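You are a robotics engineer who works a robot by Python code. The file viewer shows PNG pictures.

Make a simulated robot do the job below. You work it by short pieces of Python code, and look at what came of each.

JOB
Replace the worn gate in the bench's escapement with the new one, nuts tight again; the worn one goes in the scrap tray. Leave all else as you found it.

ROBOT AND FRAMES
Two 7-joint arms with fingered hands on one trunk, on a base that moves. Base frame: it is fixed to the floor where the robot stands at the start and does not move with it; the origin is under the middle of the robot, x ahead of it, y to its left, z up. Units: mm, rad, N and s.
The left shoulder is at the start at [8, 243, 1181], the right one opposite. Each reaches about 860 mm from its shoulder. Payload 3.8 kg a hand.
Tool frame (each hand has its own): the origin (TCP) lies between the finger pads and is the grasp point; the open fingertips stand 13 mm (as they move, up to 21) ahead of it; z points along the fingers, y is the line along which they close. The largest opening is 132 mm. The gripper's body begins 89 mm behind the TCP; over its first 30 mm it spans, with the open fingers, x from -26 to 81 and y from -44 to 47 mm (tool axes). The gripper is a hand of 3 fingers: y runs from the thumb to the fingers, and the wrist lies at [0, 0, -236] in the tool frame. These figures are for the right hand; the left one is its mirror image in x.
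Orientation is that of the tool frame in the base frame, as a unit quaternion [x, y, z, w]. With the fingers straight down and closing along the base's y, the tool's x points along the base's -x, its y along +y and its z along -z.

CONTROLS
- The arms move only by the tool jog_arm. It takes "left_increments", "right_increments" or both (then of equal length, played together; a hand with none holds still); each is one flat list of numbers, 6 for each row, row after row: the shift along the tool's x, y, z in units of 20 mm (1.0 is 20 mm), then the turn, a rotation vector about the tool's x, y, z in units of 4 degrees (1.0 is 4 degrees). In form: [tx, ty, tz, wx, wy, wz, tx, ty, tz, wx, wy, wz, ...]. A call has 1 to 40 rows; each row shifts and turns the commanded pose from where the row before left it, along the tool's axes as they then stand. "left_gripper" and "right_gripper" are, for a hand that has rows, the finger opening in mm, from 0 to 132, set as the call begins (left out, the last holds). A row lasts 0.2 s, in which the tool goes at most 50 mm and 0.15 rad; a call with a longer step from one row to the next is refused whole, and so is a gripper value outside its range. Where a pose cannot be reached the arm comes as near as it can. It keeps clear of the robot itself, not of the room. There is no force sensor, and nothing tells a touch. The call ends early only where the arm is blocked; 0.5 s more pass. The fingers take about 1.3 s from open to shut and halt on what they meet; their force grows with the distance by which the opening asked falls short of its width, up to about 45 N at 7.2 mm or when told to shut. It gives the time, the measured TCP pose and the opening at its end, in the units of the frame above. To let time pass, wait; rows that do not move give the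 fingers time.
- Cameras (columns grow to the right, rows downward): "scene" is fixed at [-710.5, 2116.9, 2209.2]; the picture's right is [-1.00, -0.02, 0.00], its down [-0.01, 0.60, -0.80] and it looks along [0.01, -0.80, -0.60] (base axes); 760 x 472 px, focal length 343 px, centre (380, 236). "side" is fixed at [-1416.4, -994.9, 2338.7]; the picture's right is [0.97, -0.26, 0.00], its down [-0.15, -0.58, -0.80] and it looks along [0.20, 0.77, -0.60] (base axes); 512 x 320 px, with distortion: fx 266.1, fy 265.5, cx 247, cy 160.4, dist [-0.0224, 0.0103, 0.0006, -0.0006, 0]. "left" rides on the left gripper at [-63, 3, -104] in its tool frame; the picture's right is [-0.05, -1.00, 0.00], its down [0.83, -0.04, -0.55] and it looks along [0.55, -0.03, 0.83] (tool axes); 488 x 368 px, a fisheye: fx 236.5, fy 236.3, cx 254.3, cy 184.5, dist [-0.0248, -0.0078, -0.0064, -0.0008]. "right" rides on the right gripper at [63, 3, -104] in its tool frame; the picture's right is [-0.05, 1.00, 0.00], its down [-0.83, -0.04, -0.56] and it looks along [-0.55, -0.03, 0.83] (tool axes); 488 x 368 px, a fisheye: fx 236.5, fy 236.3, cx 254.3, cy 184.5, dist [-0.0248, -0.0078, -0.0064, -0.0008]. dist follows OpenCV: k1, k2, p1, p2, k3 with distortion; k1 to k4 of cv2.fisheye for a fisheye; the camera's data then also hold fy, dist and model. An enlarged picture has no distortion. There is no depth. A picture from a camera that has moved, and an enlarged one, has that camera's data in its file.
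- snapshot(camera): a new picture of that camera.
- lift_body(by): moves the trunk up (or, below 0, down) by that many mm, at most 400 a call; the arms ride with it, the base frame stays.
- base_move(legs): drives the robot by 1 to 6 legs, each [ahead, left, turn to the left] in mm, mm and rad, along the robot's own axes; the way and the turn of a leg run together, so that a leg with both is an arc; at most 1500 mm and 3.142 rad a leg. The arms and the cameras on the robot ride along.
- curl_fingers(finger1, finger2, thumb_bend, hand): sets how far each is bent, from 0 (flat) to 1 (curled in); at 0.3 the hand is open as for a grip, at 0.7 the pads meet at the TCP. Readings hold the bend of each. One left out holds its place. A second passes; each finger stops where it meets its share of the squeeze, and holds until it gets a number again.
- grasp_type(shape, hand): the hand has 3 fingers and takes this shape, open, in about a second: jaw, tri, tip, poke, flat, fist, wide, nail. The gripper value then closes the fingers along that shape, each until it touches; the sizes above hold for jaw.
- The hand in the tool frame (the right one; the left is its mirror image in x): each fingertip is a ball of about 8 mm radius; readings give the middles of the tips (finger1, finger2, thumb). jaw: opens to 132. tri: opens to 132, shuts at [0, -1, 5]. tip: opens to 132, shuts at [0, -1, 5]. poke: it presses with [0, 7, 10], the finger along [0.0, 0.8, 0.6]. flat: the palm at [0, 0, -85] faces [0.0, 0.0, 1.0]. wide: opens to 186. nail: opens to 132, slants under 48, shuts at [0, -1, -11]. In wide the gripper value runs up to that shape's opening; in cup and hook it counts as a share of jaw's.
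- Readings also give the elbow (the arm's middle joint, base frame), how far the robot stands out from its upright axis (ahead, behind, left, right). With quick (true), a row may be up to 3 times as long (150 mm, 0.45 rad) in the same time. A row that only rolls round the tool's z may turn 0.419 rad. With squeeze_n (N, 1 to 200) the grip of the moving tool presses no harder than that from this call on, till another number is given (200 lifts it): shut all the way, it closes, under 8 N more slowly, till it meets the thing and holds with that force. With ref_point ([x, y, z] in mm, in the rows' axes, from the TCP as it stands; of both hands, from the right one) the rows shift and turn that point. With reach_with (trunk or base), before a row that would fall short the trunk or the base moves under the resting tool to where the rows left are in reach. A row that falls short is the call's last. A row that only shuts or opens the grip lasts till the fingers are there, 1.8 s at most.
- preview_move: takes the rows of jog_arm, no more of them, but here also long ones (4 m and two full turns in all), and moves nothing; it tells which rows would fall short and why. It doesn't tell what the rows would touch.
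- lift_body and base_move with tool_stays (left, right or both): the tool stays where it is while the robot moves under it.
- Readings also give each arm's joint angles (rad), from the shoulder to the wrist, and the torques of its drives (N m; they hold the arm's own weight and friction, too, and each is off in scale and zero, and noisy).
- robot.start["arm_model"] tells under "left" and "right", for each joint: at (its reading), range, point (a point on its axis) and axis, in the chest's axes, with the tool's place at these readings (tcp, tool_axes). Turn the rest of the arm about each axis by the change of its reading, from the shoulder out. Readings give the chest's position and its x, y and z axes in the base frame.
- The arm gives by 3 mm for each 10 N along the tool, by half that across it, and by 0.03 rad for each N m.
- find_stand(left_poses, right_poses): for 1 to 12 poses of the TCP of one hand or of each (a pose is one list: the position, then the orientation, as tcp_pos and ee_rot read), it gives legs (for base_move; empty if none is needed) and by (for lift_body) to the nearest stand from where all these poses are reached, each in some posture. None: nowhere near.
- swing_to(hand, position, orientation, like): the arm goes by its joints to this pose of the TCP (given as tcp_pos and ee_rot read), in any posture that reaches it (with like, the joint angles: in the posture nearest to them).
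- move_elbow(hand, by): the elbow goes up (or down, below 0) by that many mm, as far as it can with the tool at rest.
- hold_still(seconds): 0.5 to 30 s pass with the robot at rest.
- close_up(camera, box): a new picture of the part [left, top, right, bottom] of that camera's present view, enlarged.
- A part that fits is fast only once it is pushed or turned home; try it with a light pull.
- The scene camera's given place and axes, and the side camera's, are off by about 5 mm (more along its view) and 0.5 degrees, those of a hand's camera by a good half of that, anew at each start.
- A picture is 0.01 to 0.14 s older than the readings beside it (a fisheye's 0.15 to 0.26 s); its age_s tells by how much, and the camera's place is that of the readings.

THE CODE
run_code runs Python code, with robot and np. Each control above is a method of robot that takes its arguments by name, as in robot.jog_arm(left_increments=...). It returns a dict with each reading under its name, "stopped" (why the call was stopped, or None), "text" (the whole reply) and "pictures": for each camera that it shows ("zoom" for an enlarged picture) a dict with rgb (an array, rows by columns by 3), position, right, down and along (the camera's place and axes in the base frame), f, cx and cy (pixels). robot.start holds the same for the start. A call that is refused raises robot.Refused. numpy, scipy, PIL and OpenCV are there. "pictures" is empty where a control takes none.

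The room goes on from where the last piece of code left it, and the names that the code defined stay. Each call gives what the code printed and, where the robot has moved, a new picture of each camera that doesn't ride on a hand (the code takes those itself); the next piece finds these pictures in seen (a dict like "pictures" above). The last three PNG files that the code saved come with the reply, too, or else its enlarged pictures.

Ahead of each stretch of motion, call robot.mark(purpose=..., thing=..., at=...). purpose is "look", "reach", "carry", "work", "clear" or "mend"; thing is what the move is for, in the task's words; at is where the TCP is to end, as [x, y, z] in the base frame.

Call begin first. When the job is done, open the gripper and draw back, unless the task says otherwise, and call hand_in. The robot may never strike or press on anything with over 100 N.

Request:
begin()

```text
The code runs in /workdir/runs/start0.
time_s: 0.0
left_tcp_pos: [301.9, 387.0, 1029.1]
left_ee_rot: [0.0, 1.0, 0.0, 0.0]
left_width: 131.7
left_shape: jaw
left_bend: [0.3, 0.3, 0.3]
left_fingertips: [[-11.9, 73.4, 4.8], [11.7, 73.7, 5.4], [-0.2, -75.1, 3.6]]
left_joint angles: [0.309, 1.717, 0.028, 2.189, -1.333, 1.648, -0.864]
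left_joint torques: [5.11, 11.68, 5.76, -0.75, -0.02, -0.09, 0.02]
left_elbow: [56.9, 557.0, 1233.7]
right_tcp_pos: [367.4, 57.2, 1064.2]
right_ee_rot: [0.001, 1.0, 0.0, 0.0]
right_width: 131.9
right_shape: jaw
right_bend: [0.3, 0.3, 0.3]
right_fingertips: [[12.4, 74.5, 5.0], [-11.8, 74.5, 4.7], [-0.9, -75.0, 4.0]]
right_joint angles: [1.862, 0.499, -1.218, 1.667, 1.792, -1.635, 0.007]
right_joint torques: [16.07, 5.29, 6.45, -0.98, 0.0, -0.07, 0.1]
right_elbow: [339.4, -240.3, 1275.3]
trunk travel left (down, up): [-482.0, 0.0]
robot x, y, heading: [2.3, 2.2, 0.001]
stands out: [425.0, 280.0, 630.0, 316.0]
chest position: [-16.7, 0.5, 1183.4]
chest axes: [[0.9927, 0.0, -0.121], [0.0, 1.0, 0.0], [0.121, 0.0, 0.9927]]
at 0 s; pictures: scene, side
```

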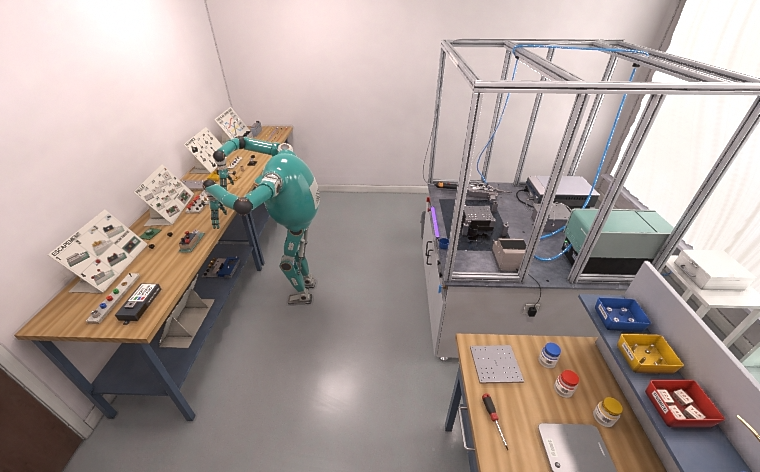

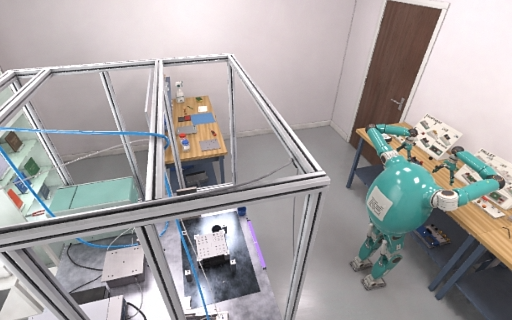

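```python
from PIL import Image
import numpy as np
def save(p,name,scale=1):
    im=Image.fromarray(p['rgb'].astype(np.uint8))
    if scale!=1: im=im.resize((int(im.width*scale),int(im.height*scale)),Image.LANCZOS)
    im.save(name)
print(robot.start.keys())
print(robot.start['arm_model'])
r=robot.close_up(camera='scene',box=[30,190,190,340]); save(r['pictures']['zoom'],'a.png')
r=robot.snapshot(camera='left'); print(r['text']); save(r['pictures']['left'],'b.png',2)
r=robot.snapshot(camera='right'); save(r['pictures']['right'],'c.png',2)
```

```text
dict_keys(['stopped', 'text', 'time_s', 'left_tcp_pos', 'left_ee_rot', 'left_width', 'left_shape', 'left_bend', 'left_fingertips', 'left_joint angles', 'left_joint torques', 'left_elbow', 'right_tcp_pos', 'right_ee_rot', 'right_width', 'right_shape', 'right_bend', 'right_fingertips', 'right_joint angles', 'right_joint torques', 'right_elbow', 'trunk travel left (down, up)', 'robot x, y, heading', 'stands out', 'chest position', 'chest axes', 'pictures', 'arm_model'])
{'left': {'at': [0.30857, 1.7181, 0.0274, 2.18934, -1.33273, 1.64742, -0.86359], 'range': [[-1.15192, 2.96706], [-0.40143, 2.56563], [-2.56563, 2.56563], [0.03491, 2.51327], [-2.86234, 2.86234], [-2.00713, 2.00713], [-3.00197, 3.00197]], 'point': [[20.0, 173.9, 0.0], [26.2, 242.6, 0.9], [30.7, 338.1, 15.8], [69.0, 558.1, 59.8], [157.0, 518.5, 84.9], [307.3, 387.3, 119.0], [314.0, 387.3, 64.4]], 'axis': [[0.0, -0.9553, -0.2955], [0.9528, -0.0897, 0.2901], [-0.0462, -0.987, -0.1537], [0.326, 0.1306, -0.9363], [-0.7425, 0.6484, -0.1681], [0.6455, 0.7597, 0.0789], [-0.1214, 0.0001, 0.9926]], 'slides': [False, False, False, False, False, False, False], 'tcp': [336.0, 387.3, -115.6], 'tool_axes': [[-0.9926, 0.0008, -0.1214], [0.0009, 1.0, 0.0], [0.1214, -0.0001, -0.9926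]]}, 'right': {'at': [1.86296, 0.49899, -1.21754, 1.66661, 1.79228, -1.63502, 0.00628], 'range': [[-1.15192, 2.96706], [-0.40143, 2.56563], [-2.56563, 2.56563], [0.03491, 2.51327], [-2.86234, 2.86234], [-2.00713, 2.00713], [-3.00197, 3.00197]], 'point': [[20.0, -173.9, 0.0], [39.5, -235.2, 25.1], [130.3, -245.3, 56.8], [344.5, -239.8, 133.7], [371.2, -145.0, 149.7], [368.7, 56.9, 162.7], [375.4, 56.9, 108.1]], 'axis': [[0.0, -0.9553, 0.2955], [0.2881, -0.283, -0.9148], [0.9387, -0.1054, 0.3282], [-0.3357, -0.0643, 0.9398], [-0.0123, 0.9979, 0.0639], [0.9926, 0.0045, 0.1212], [0.1212, 0.0007, -0.9926]], 'slides': [False, False, False, False, False, False, False], 'tcp': [397.3, 57.1, -71.9], 'tool_axes': [[-0.9926, 0.0018, -0.1212], [0.0017, 1.0, 0.0009], [0.1212, 0.0007, -0.9926]]}}
taken
at 0 s; pictures: a.png, b.png, c.png
```

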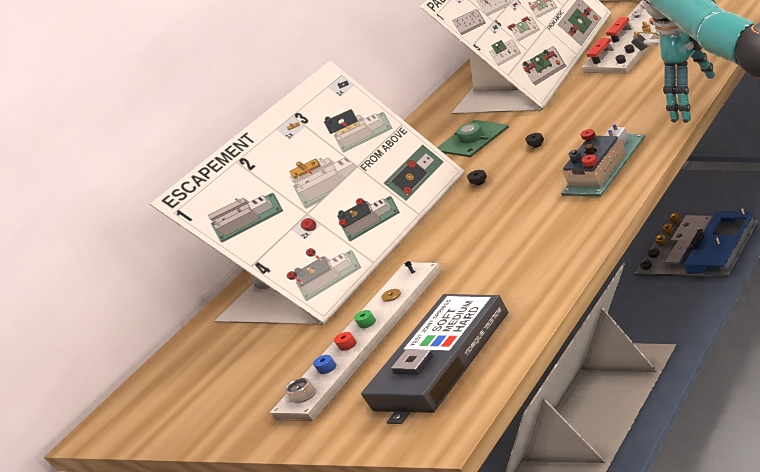

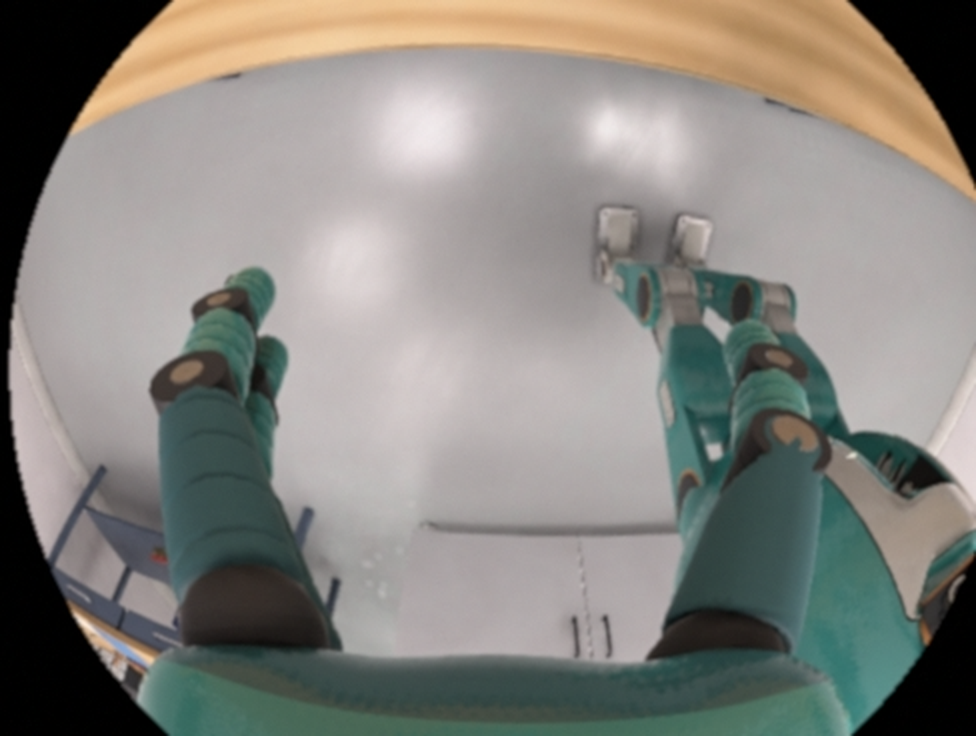

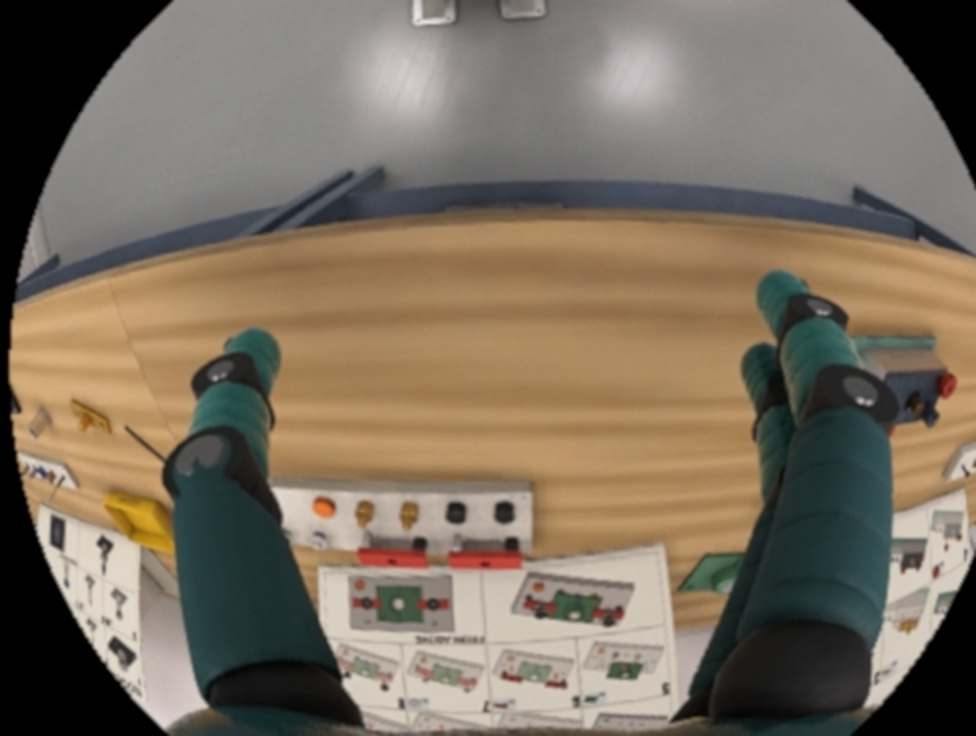

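```python
def zoom(cam,box,name,scale=1):
    r=robot.close_up(camera=cam,box=box); p=r['pictures']['zoom']; save(p,name,scale); return p
z1=zoom('scene',[55,205,150,295],'a.png',2)
z2=zoom('scene',[160,220,220,265],'b.png',2)
z3=zoom('scene',[170,110,300,220],'c.png',2)
print({k:v for k,v in z2.items() if k!='rgb'}, z2['rgb'].shape)
```

```text
{'position': array([-710.5, 2116.9, 2209.2]), 'right': array([-0.9998, -0.0175,  0.    ]), 'down': array([-0.0106,  0.6037, -0.7972]), 'along': array([ 0.014 , -0.797 , -0.6038]), 'f': 3596.1, 'cx': 2372.9, 'cy': 167.8, 'age_s': 0.088} (472, 760, 3)
at 0 s; pictures: a.png, b.png, c.png
```

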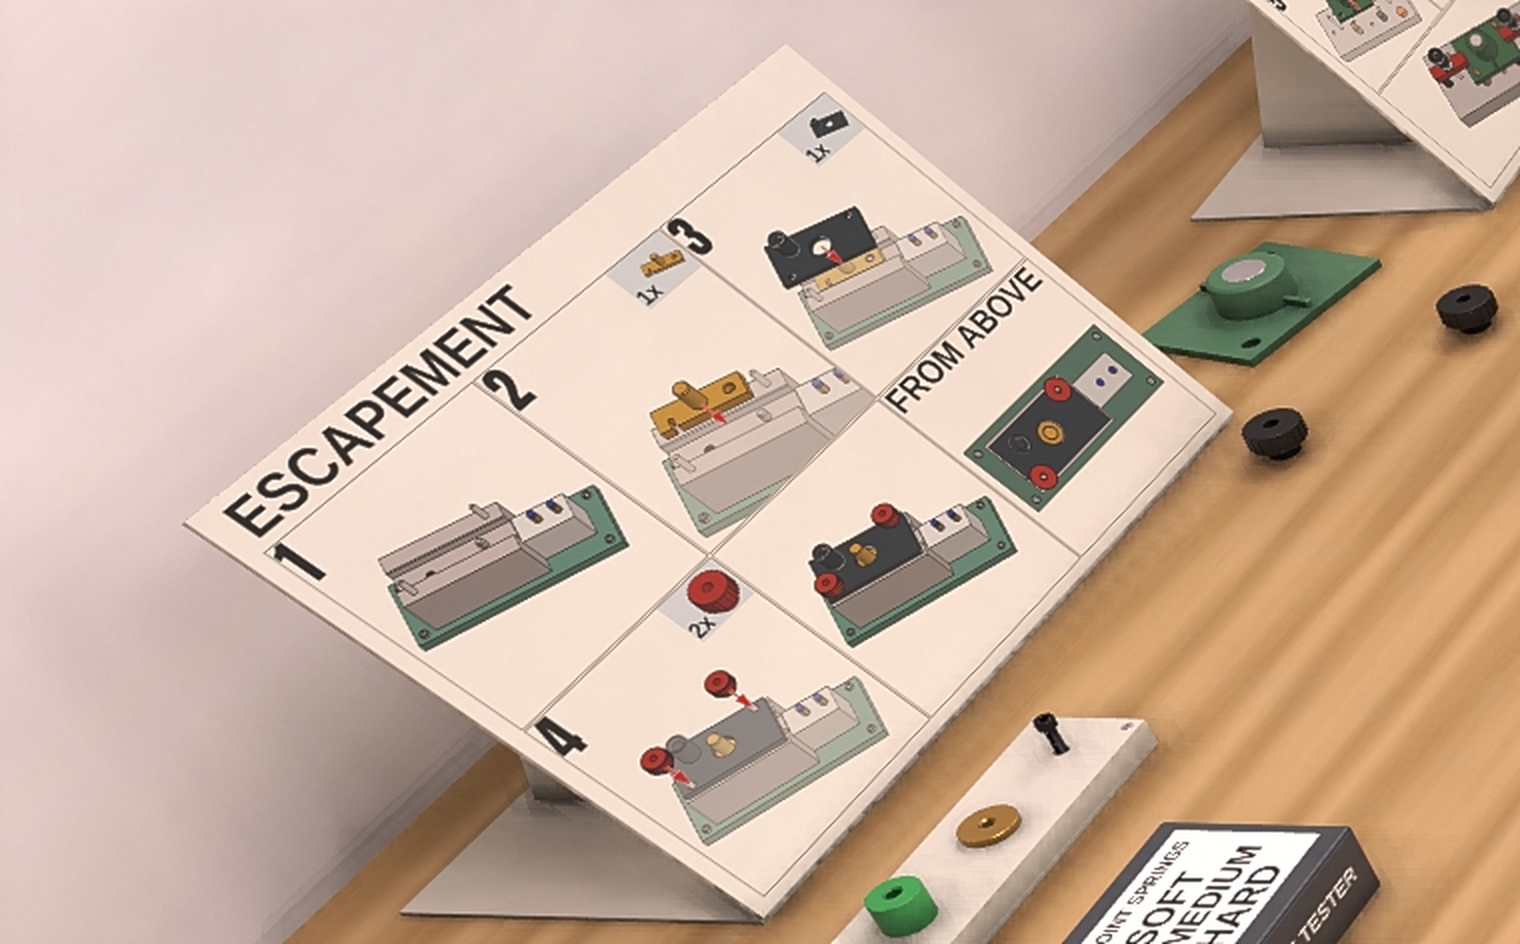

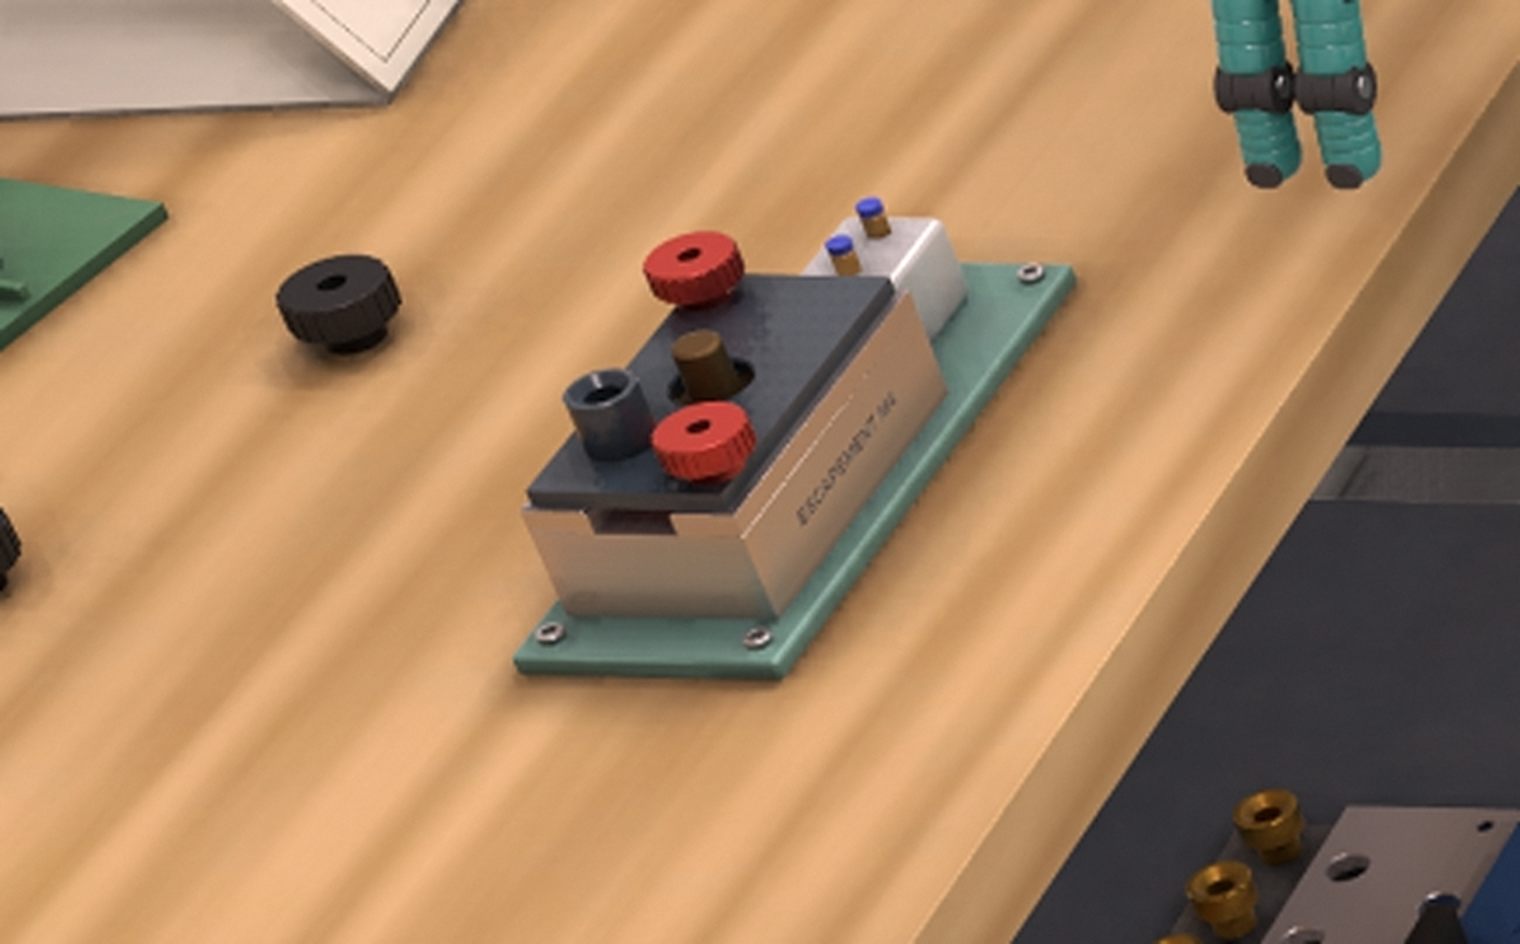

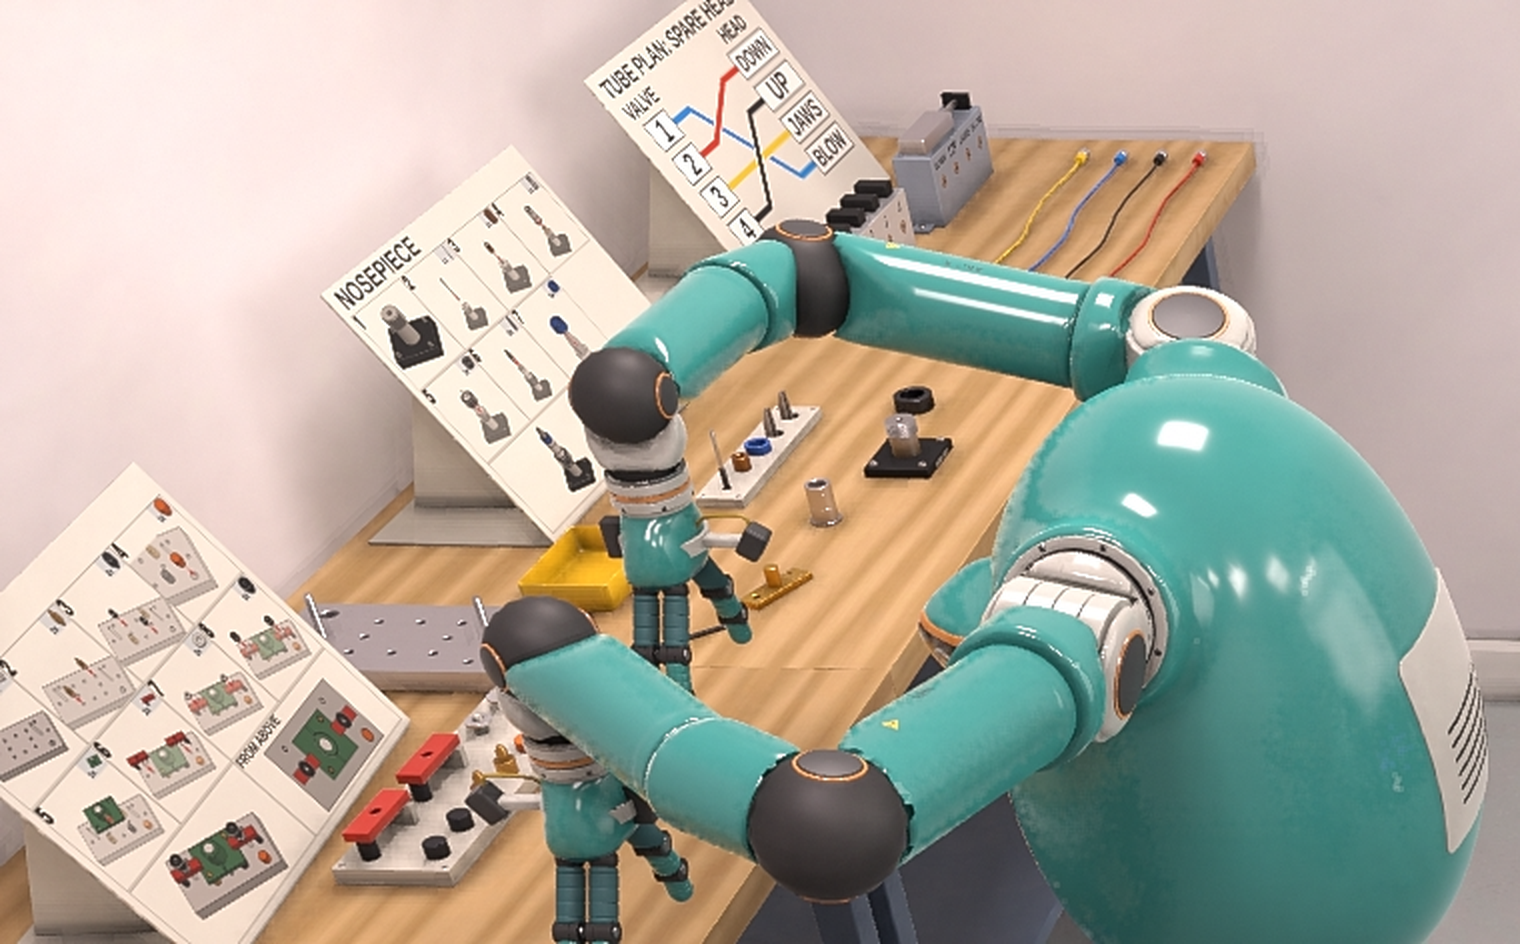

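```python
z4=zoom('scene',[208,160,258,192],'a.png',2)
z5=zoom('scene',[85,215,125,260],'b.png',2)
z6=zoom('side',[380,100,512,260],'c.png',2)
```

```text
at 0 s; pictures: a.png, b.png, c.png
```

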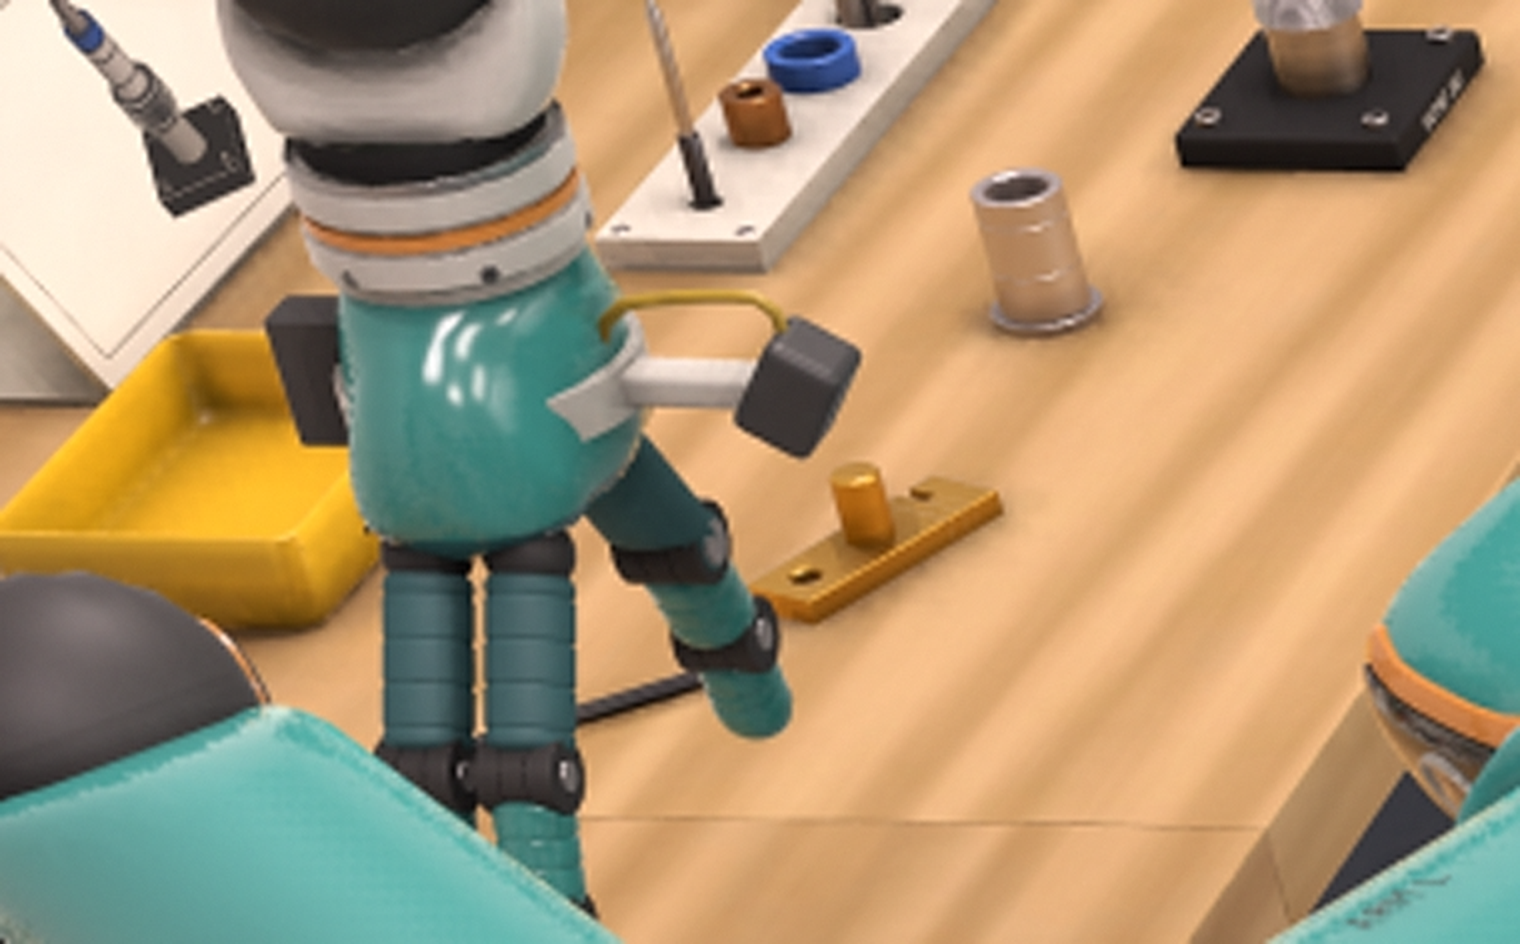

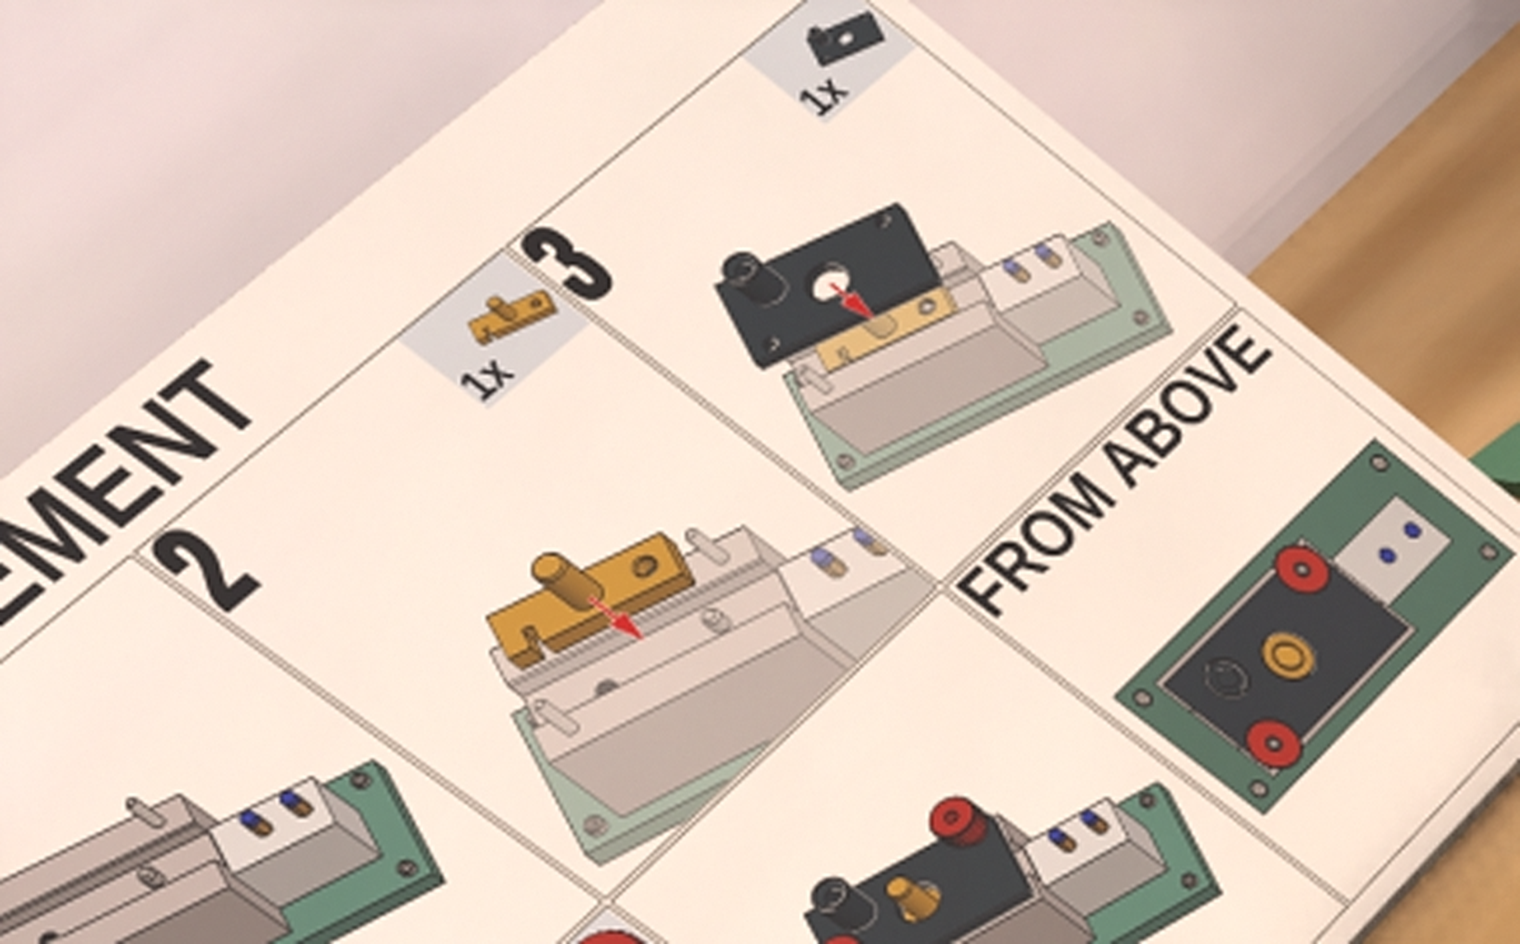

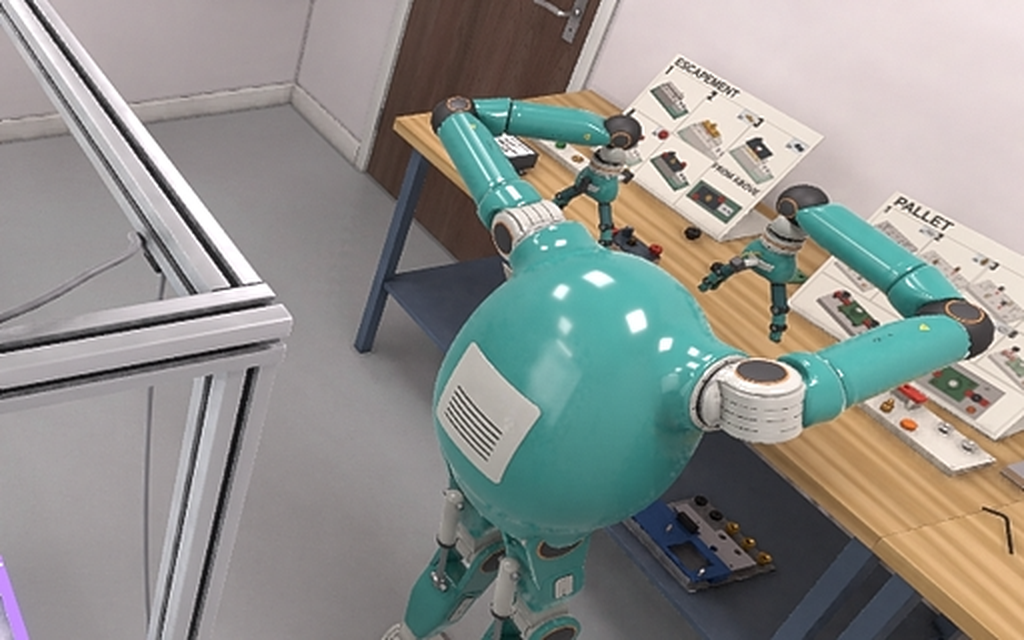

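```python
import cv2
from scipy.spatial.transform import Rotation as R
pr=robot.snapshot(camera='right')['pictures']['right']
print({k:v for k,v in pr.items() if k!='rgb'})
ps=robot.snapshot(camera='side')['pictures']['side']
print({k:v for k,v in ps.items() if k!='rgb'})
psc=robot.snapshot(camera='scene')['pictures']['scene']
print({k:v for k,v in psc.items() if k!='rgb'})
z7=zoom('right',[0,170,110,290],'a.png',2)
print({k:v for k,v in z7.items() if k!='rgb'},z7['rgb'].shape)
z8=zoom('right',[400,140,488,240],'b.png',2)
print({k:v for k,v in z8.items() if k!='rgb'},z8['rgb'].shape)
```

```text
{'position': array([ 305.8,   61.2, 1166.8]), 'right': array([0.0537, 0.9986, 0.0019]), 'down': array([ 0.8304, -0.0457,  0.5552]), 'along': array([ 0.5546, -0.0282, -0.8317]), 'f': 236.5, 'cx': 254.3, 'cy': 184.5, 'fy': 236.3, 'dist': array([-0.0248, -0.0078, -0.0064, -0.0008]), 'model': 'fisheye', 'age_s': 0.189}
{'position': array([-1416.4,  -994.9,  2338.7]), 'right': array([ 0.9667, -0.2559,  0.    ]), 'down': array([-0.1546, -0.5841, -0.7968]), 'along': array([ 0.2039,  0.7703, -0.6042]), 'f': 266.1, 'cx': 247.0, 'cy': 160.4, 'fy': 265.5, 'dist': array([-0.0224,  0.0103,  0.0006, -0.0006,  0.    ]), 'model': 'radial', 'age_s': 0.086}
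{'position': array([-710.5, 2116.9, 2209.2]), 'right': array([-0.9998, -0.0175,  0.    ]), 'down': array([-0.0106,  0.6037, -0.7972]), 'along': array([ 0.014 , -0.797 , -0.6038]), 'f': 342.8, 'cx': 380.0, 'cy': 236.0, 'age_s': 0.088}
{'position': array([ 305.8,   61.2, 1166.8]), 'right': array([0.0537, 0.9986, 0.0019]), 'down': array([ 0.8304, -0.0457,  0.5552]), 'along': array([ 0.5546, -0.0282, -0.8317]), 'f': 113.8, 'cx': 243.8, 'cy': 243.8, 'age_s': 0.189} (488, 488, 3)
{'position': array([ 305.8,   61.2, 1166.8]), 'right': array([0.0537, 0.9986, 0.0019]), 'down': array([ 0.8304, -0.0457,  0.5552]), 'along': array([ 0.5546, -0.0282, -0.8317]), 'f': 463.7, 'cx': -333.3, 'cy': 223.0, 'age_s': 0.189} (488, 488, 3)
at 0 s; pictures: a.png, b.png
```

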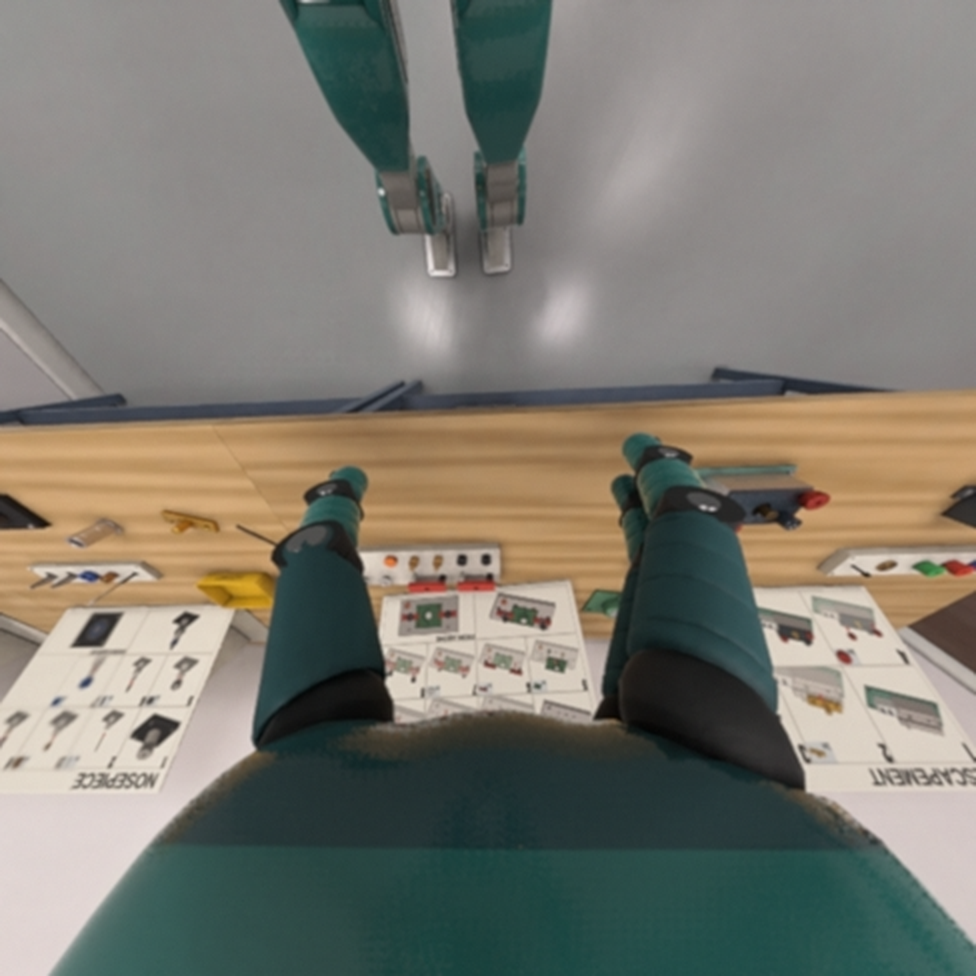

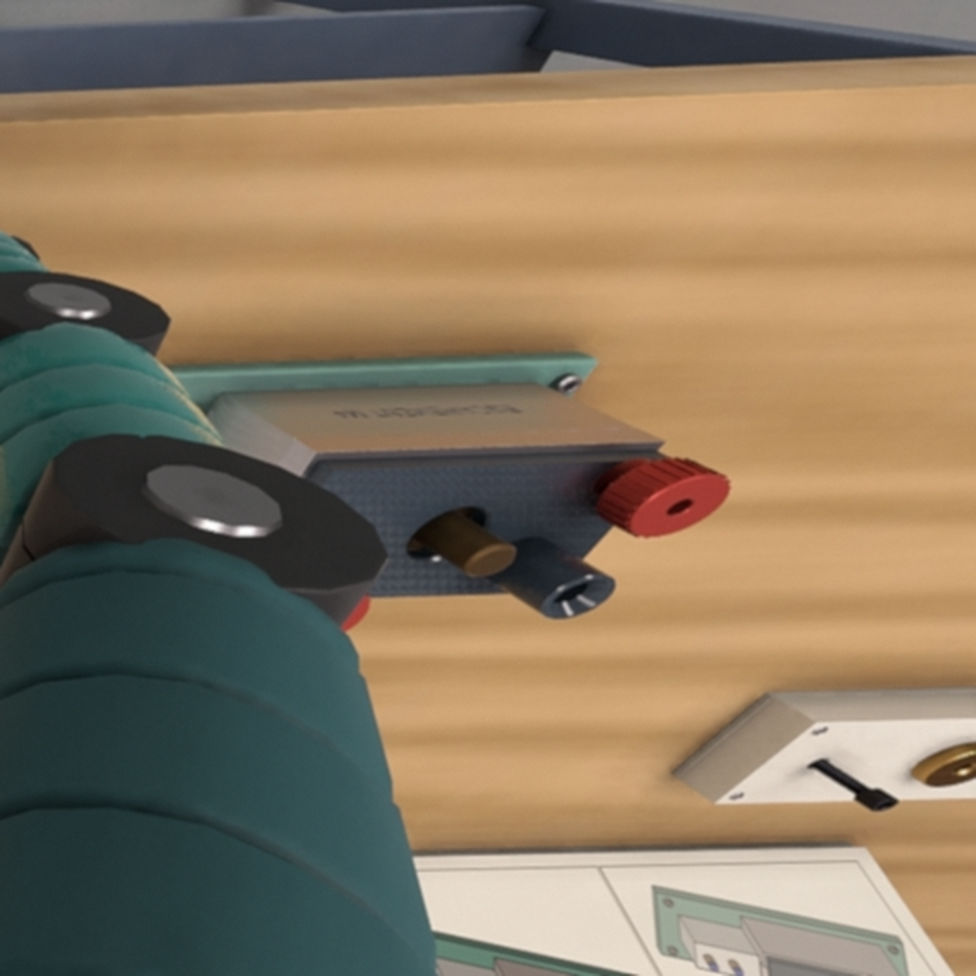

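```python
def ray(p,u,v):
    f=p['f']; fy=p.get('fy',f)
    x=(u-p['cx'])/f; y=(v-p['cy'])/fy
    m=p.get('model')
    if m=='fisheye':
        td=np.hypot(x,y); k=p['dist']; t=td
        for _ in range(30):
            t=td/(1+k[0]*t**2+k[1]*t**4+k[2]*t**6+k[3]*t**8)
        d=np.array([x/td*np.sin(t),y/td*np.sin(t),np.cos(t)]) if td>1e-9 else np.array([0,0,1.])
    elif m=='radial':
        q=cv2.undistortPoints(np.array([[[x,y]]],float),np.eye(3),np.array(p['dist'],float))[0,0]
        d=np.array([q[0],q[1],1.])
    else: d=np.array([x,y,1.])
    D=d[0]*p['right']+d[1]*p['down']+d[2]*p['along']
    return np.array(p['position'],float),D/np.linalg.norm(D)
def proj(p,X):
    X=np.array(X,float)-p['position']
    c=np.array([X@p['right'],X@p['down'],X@p['along']])
    f=p['f']; fy=p.get('fy',f); m=p.get('model')
    if m=='fisheye':
        r=np.hypot(c[0],c[1]); t=np.arctan2(r,c[2]); k=p['dist']
        td=t*(1+k[0]*t**2+k[1]*t**4+k[2]*t**6+k[3]*t**8)
        x,y=c[0]/r*td,c[1]/r*td
    elif m=='radial':
        x,y=c[0]/c[2],c[1]/c[2]; k=p['dist']; r2=x*x+y*y
        s=1+k[0]*r2+k[1]*r2*r2
        x,y=x*s+2*k[2]*x*y+k[3]*(r2+2*x*x), y*s+k[2]*(r2+2*y*y)+2*k[3]*x*y
    else: x,y=c[0]/c[2],c[1]/c[2]
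    return np.array([p['cx']+f*x,p['cy']+fy*y])
def tri(*obs):
    A=np.zeros((3,3)); b=np.zeros(3); rs=[]
    for p,u,v in obs:
        o,d=ray(p,u,v); M=np.eye(3)-np.outer(d,d); A+=M; b+=M@o; rs.append((o,M))
    X=np.linalg.solve(A,b)
    return X.round(1),[round(float(np.linalg.norm(M@(X-o))),1) for o,M in rs]
def onz(p,u,v,z):
    o,d=ray(p,u,v); return (o+d*(z-o[2])/d[2]).round(1)
np.set_printoptions(suppress=True,precision=3,linewidth=160)
print('nut near',tri((z2,699/2,427/2),(z8,680/2,506/2)))
print('gate knob',tri((z2,697/2,347/2),(z8,489/2,558/2)))
print('cover boss',tri((z2,603/2,387/2),(z8,577/2,595/2)))
print('base corner top',tri((z2,779/2,664/2),(z8,596/2,360/2)))
print('base screw',tri((z2,758/2,635/2),(z8,568/2,384/2)))
print('block corner top',tri((z2,737/2,516/2),(z8,664/2,444/2)))
z9=zoom('right',[20,180,100,290],'a.png',2)
print({k:v for k,v in z9.items() if k!='rgb'},z9['rgb'].shape)
z10=zoom('right',[25,190,75,230],'b.png',2)
print({k:v for k,v in z10.items() if k!='rgb'},z10['rgb'].shape)
```

```text
nut near (array([504. , 482.1, 926.5]), [7.4, 7.4])
gate knob (array([525.8, 439.4, 923.4]), [7.6, 7.6])
cover boss (array([537.5, 468. , 930.5]), [7.6, 7.6])
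base corner top (array([487.2, 514.6, 863.1]), [7.3, 7.3])
base screw (array([495.4, 506.1, 866.8]), [6.8, 6.8])
block corner top (array([494.7, 495.9, 904.5]), [8.1, 8.1])
{'position': array([ 305.8,   61.2, 1166.8]), 'right': array([0.054, 0.999, 0.002]), 'down': array([ 0.83 , -0.046,  0.555]), 'along': array([ 0.555, -0.028, -0.832]), 'f': 224.2, 'cx': 480.5, 'cy': 7.1, 'age_s': 0.189} (488, 488, 3)
{'position': array([ 305.8,   61.2, 1166.8]), 'right': array([0.054, 0.999, 0.002]), 'down': array([ 0.83 , -0.046,  0.555]), 'along': array([ 0.555, -0.028, -0.832]), 'f': 723.8, 'cx': 1193.9, 'cy': 114.5, 'age_s': 0.189} (488, 488, 3)
at 0 s; pictures: a.png, b.png
```

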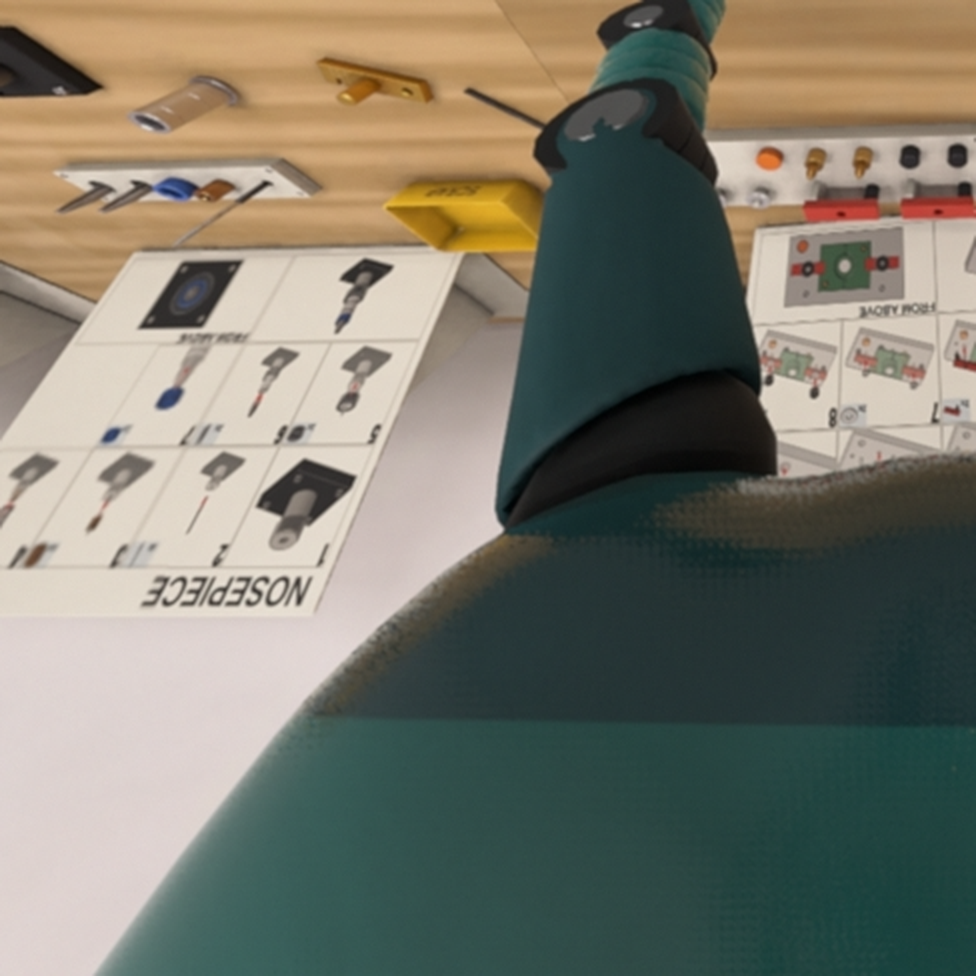

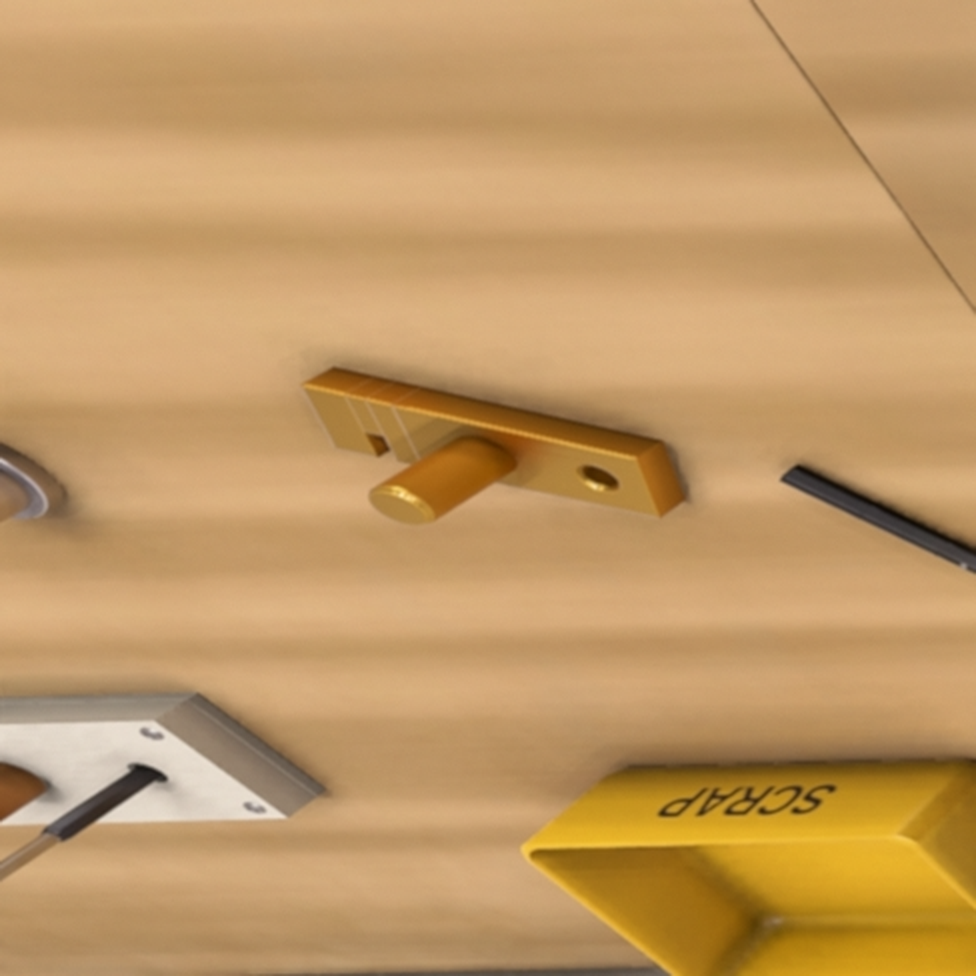

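```python
print('new knob top',tri((z4,856/2,474/2),(z10,402/2,503/2)))
print('new hole',tri((z4,805/2,574/2),(z10,598/2,477/2)))
print('new corner',tri((z4,999/2,492/2),(z10,305/2,385/2)))
print('new corner2',tri((z4,808/2,603/2),(z10,638/2,456/2)))
print('tray corner',tri((z4,297/2,542/2),(z10,905/2,838/2)))
for z in (850,860,870):
    print(z,'gate bottom corners',onz(z10,334/2,368/2,z),onz(z10,664/2,440/2,z),onz(z10,686/2,497/2,z))
    print(' base', onz(z8,590/2,352/2,z), 'bench edge',onz(z8,0,120/2,z),onz(z8,488,84/2,z))
za=zoom('scene',[10,110,300,380],'a.png',2)
zb=zoom('scene',[130,215,190,255],'b.png',2)
zc=zoom('side',[440,130,512,230],'c.png',2)
```

```text
new knob top (array([ 612.2, -609.6,  806.9]), [10.8, 10.8])
new hole (array([ 795.9, -926.9,  592.2]), [0.2, 0.2])
new corner (array([ 557.1, -583.5,  814.8]), [10.9, 10.9])
new corner2 (array([ 735.4, -800.8,  648.7]), [0.4, 0.4])
tray corner (array([ 674.9, -401. ,  893.9]), [12.1, 12.1])
850 gate bottom corners [ 532.2 -526.6  850. ] [ 563.1 -453.7  850. ] [ 585.4 -463.3  850. ]
 base [500.2 536.9 850. ] bench edge [398.9 279.2 850. ] [404.5 594.2 850. ]
860 gate bottom corners [ 525.  -508.1  860. ] [ 555.  -437.5  860. ] [ 576.5 -446.8  860. ]
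 base [494.  521.9 860. ] bench edge [395.9 272.3 860. ] [401.4 577.4 860. ]
870 gate bottom corners [ 517.9 -489.5  870. ] [ 546.9 -421.2  870. ] [ 567.7 -430.2  870. ]
 base [487.9 506.9 870. ] bench edge [393.  265.4 870. ] [398.3 560.6 870. ]
at 0 s; pictures: a.png, b.png, c.png
```

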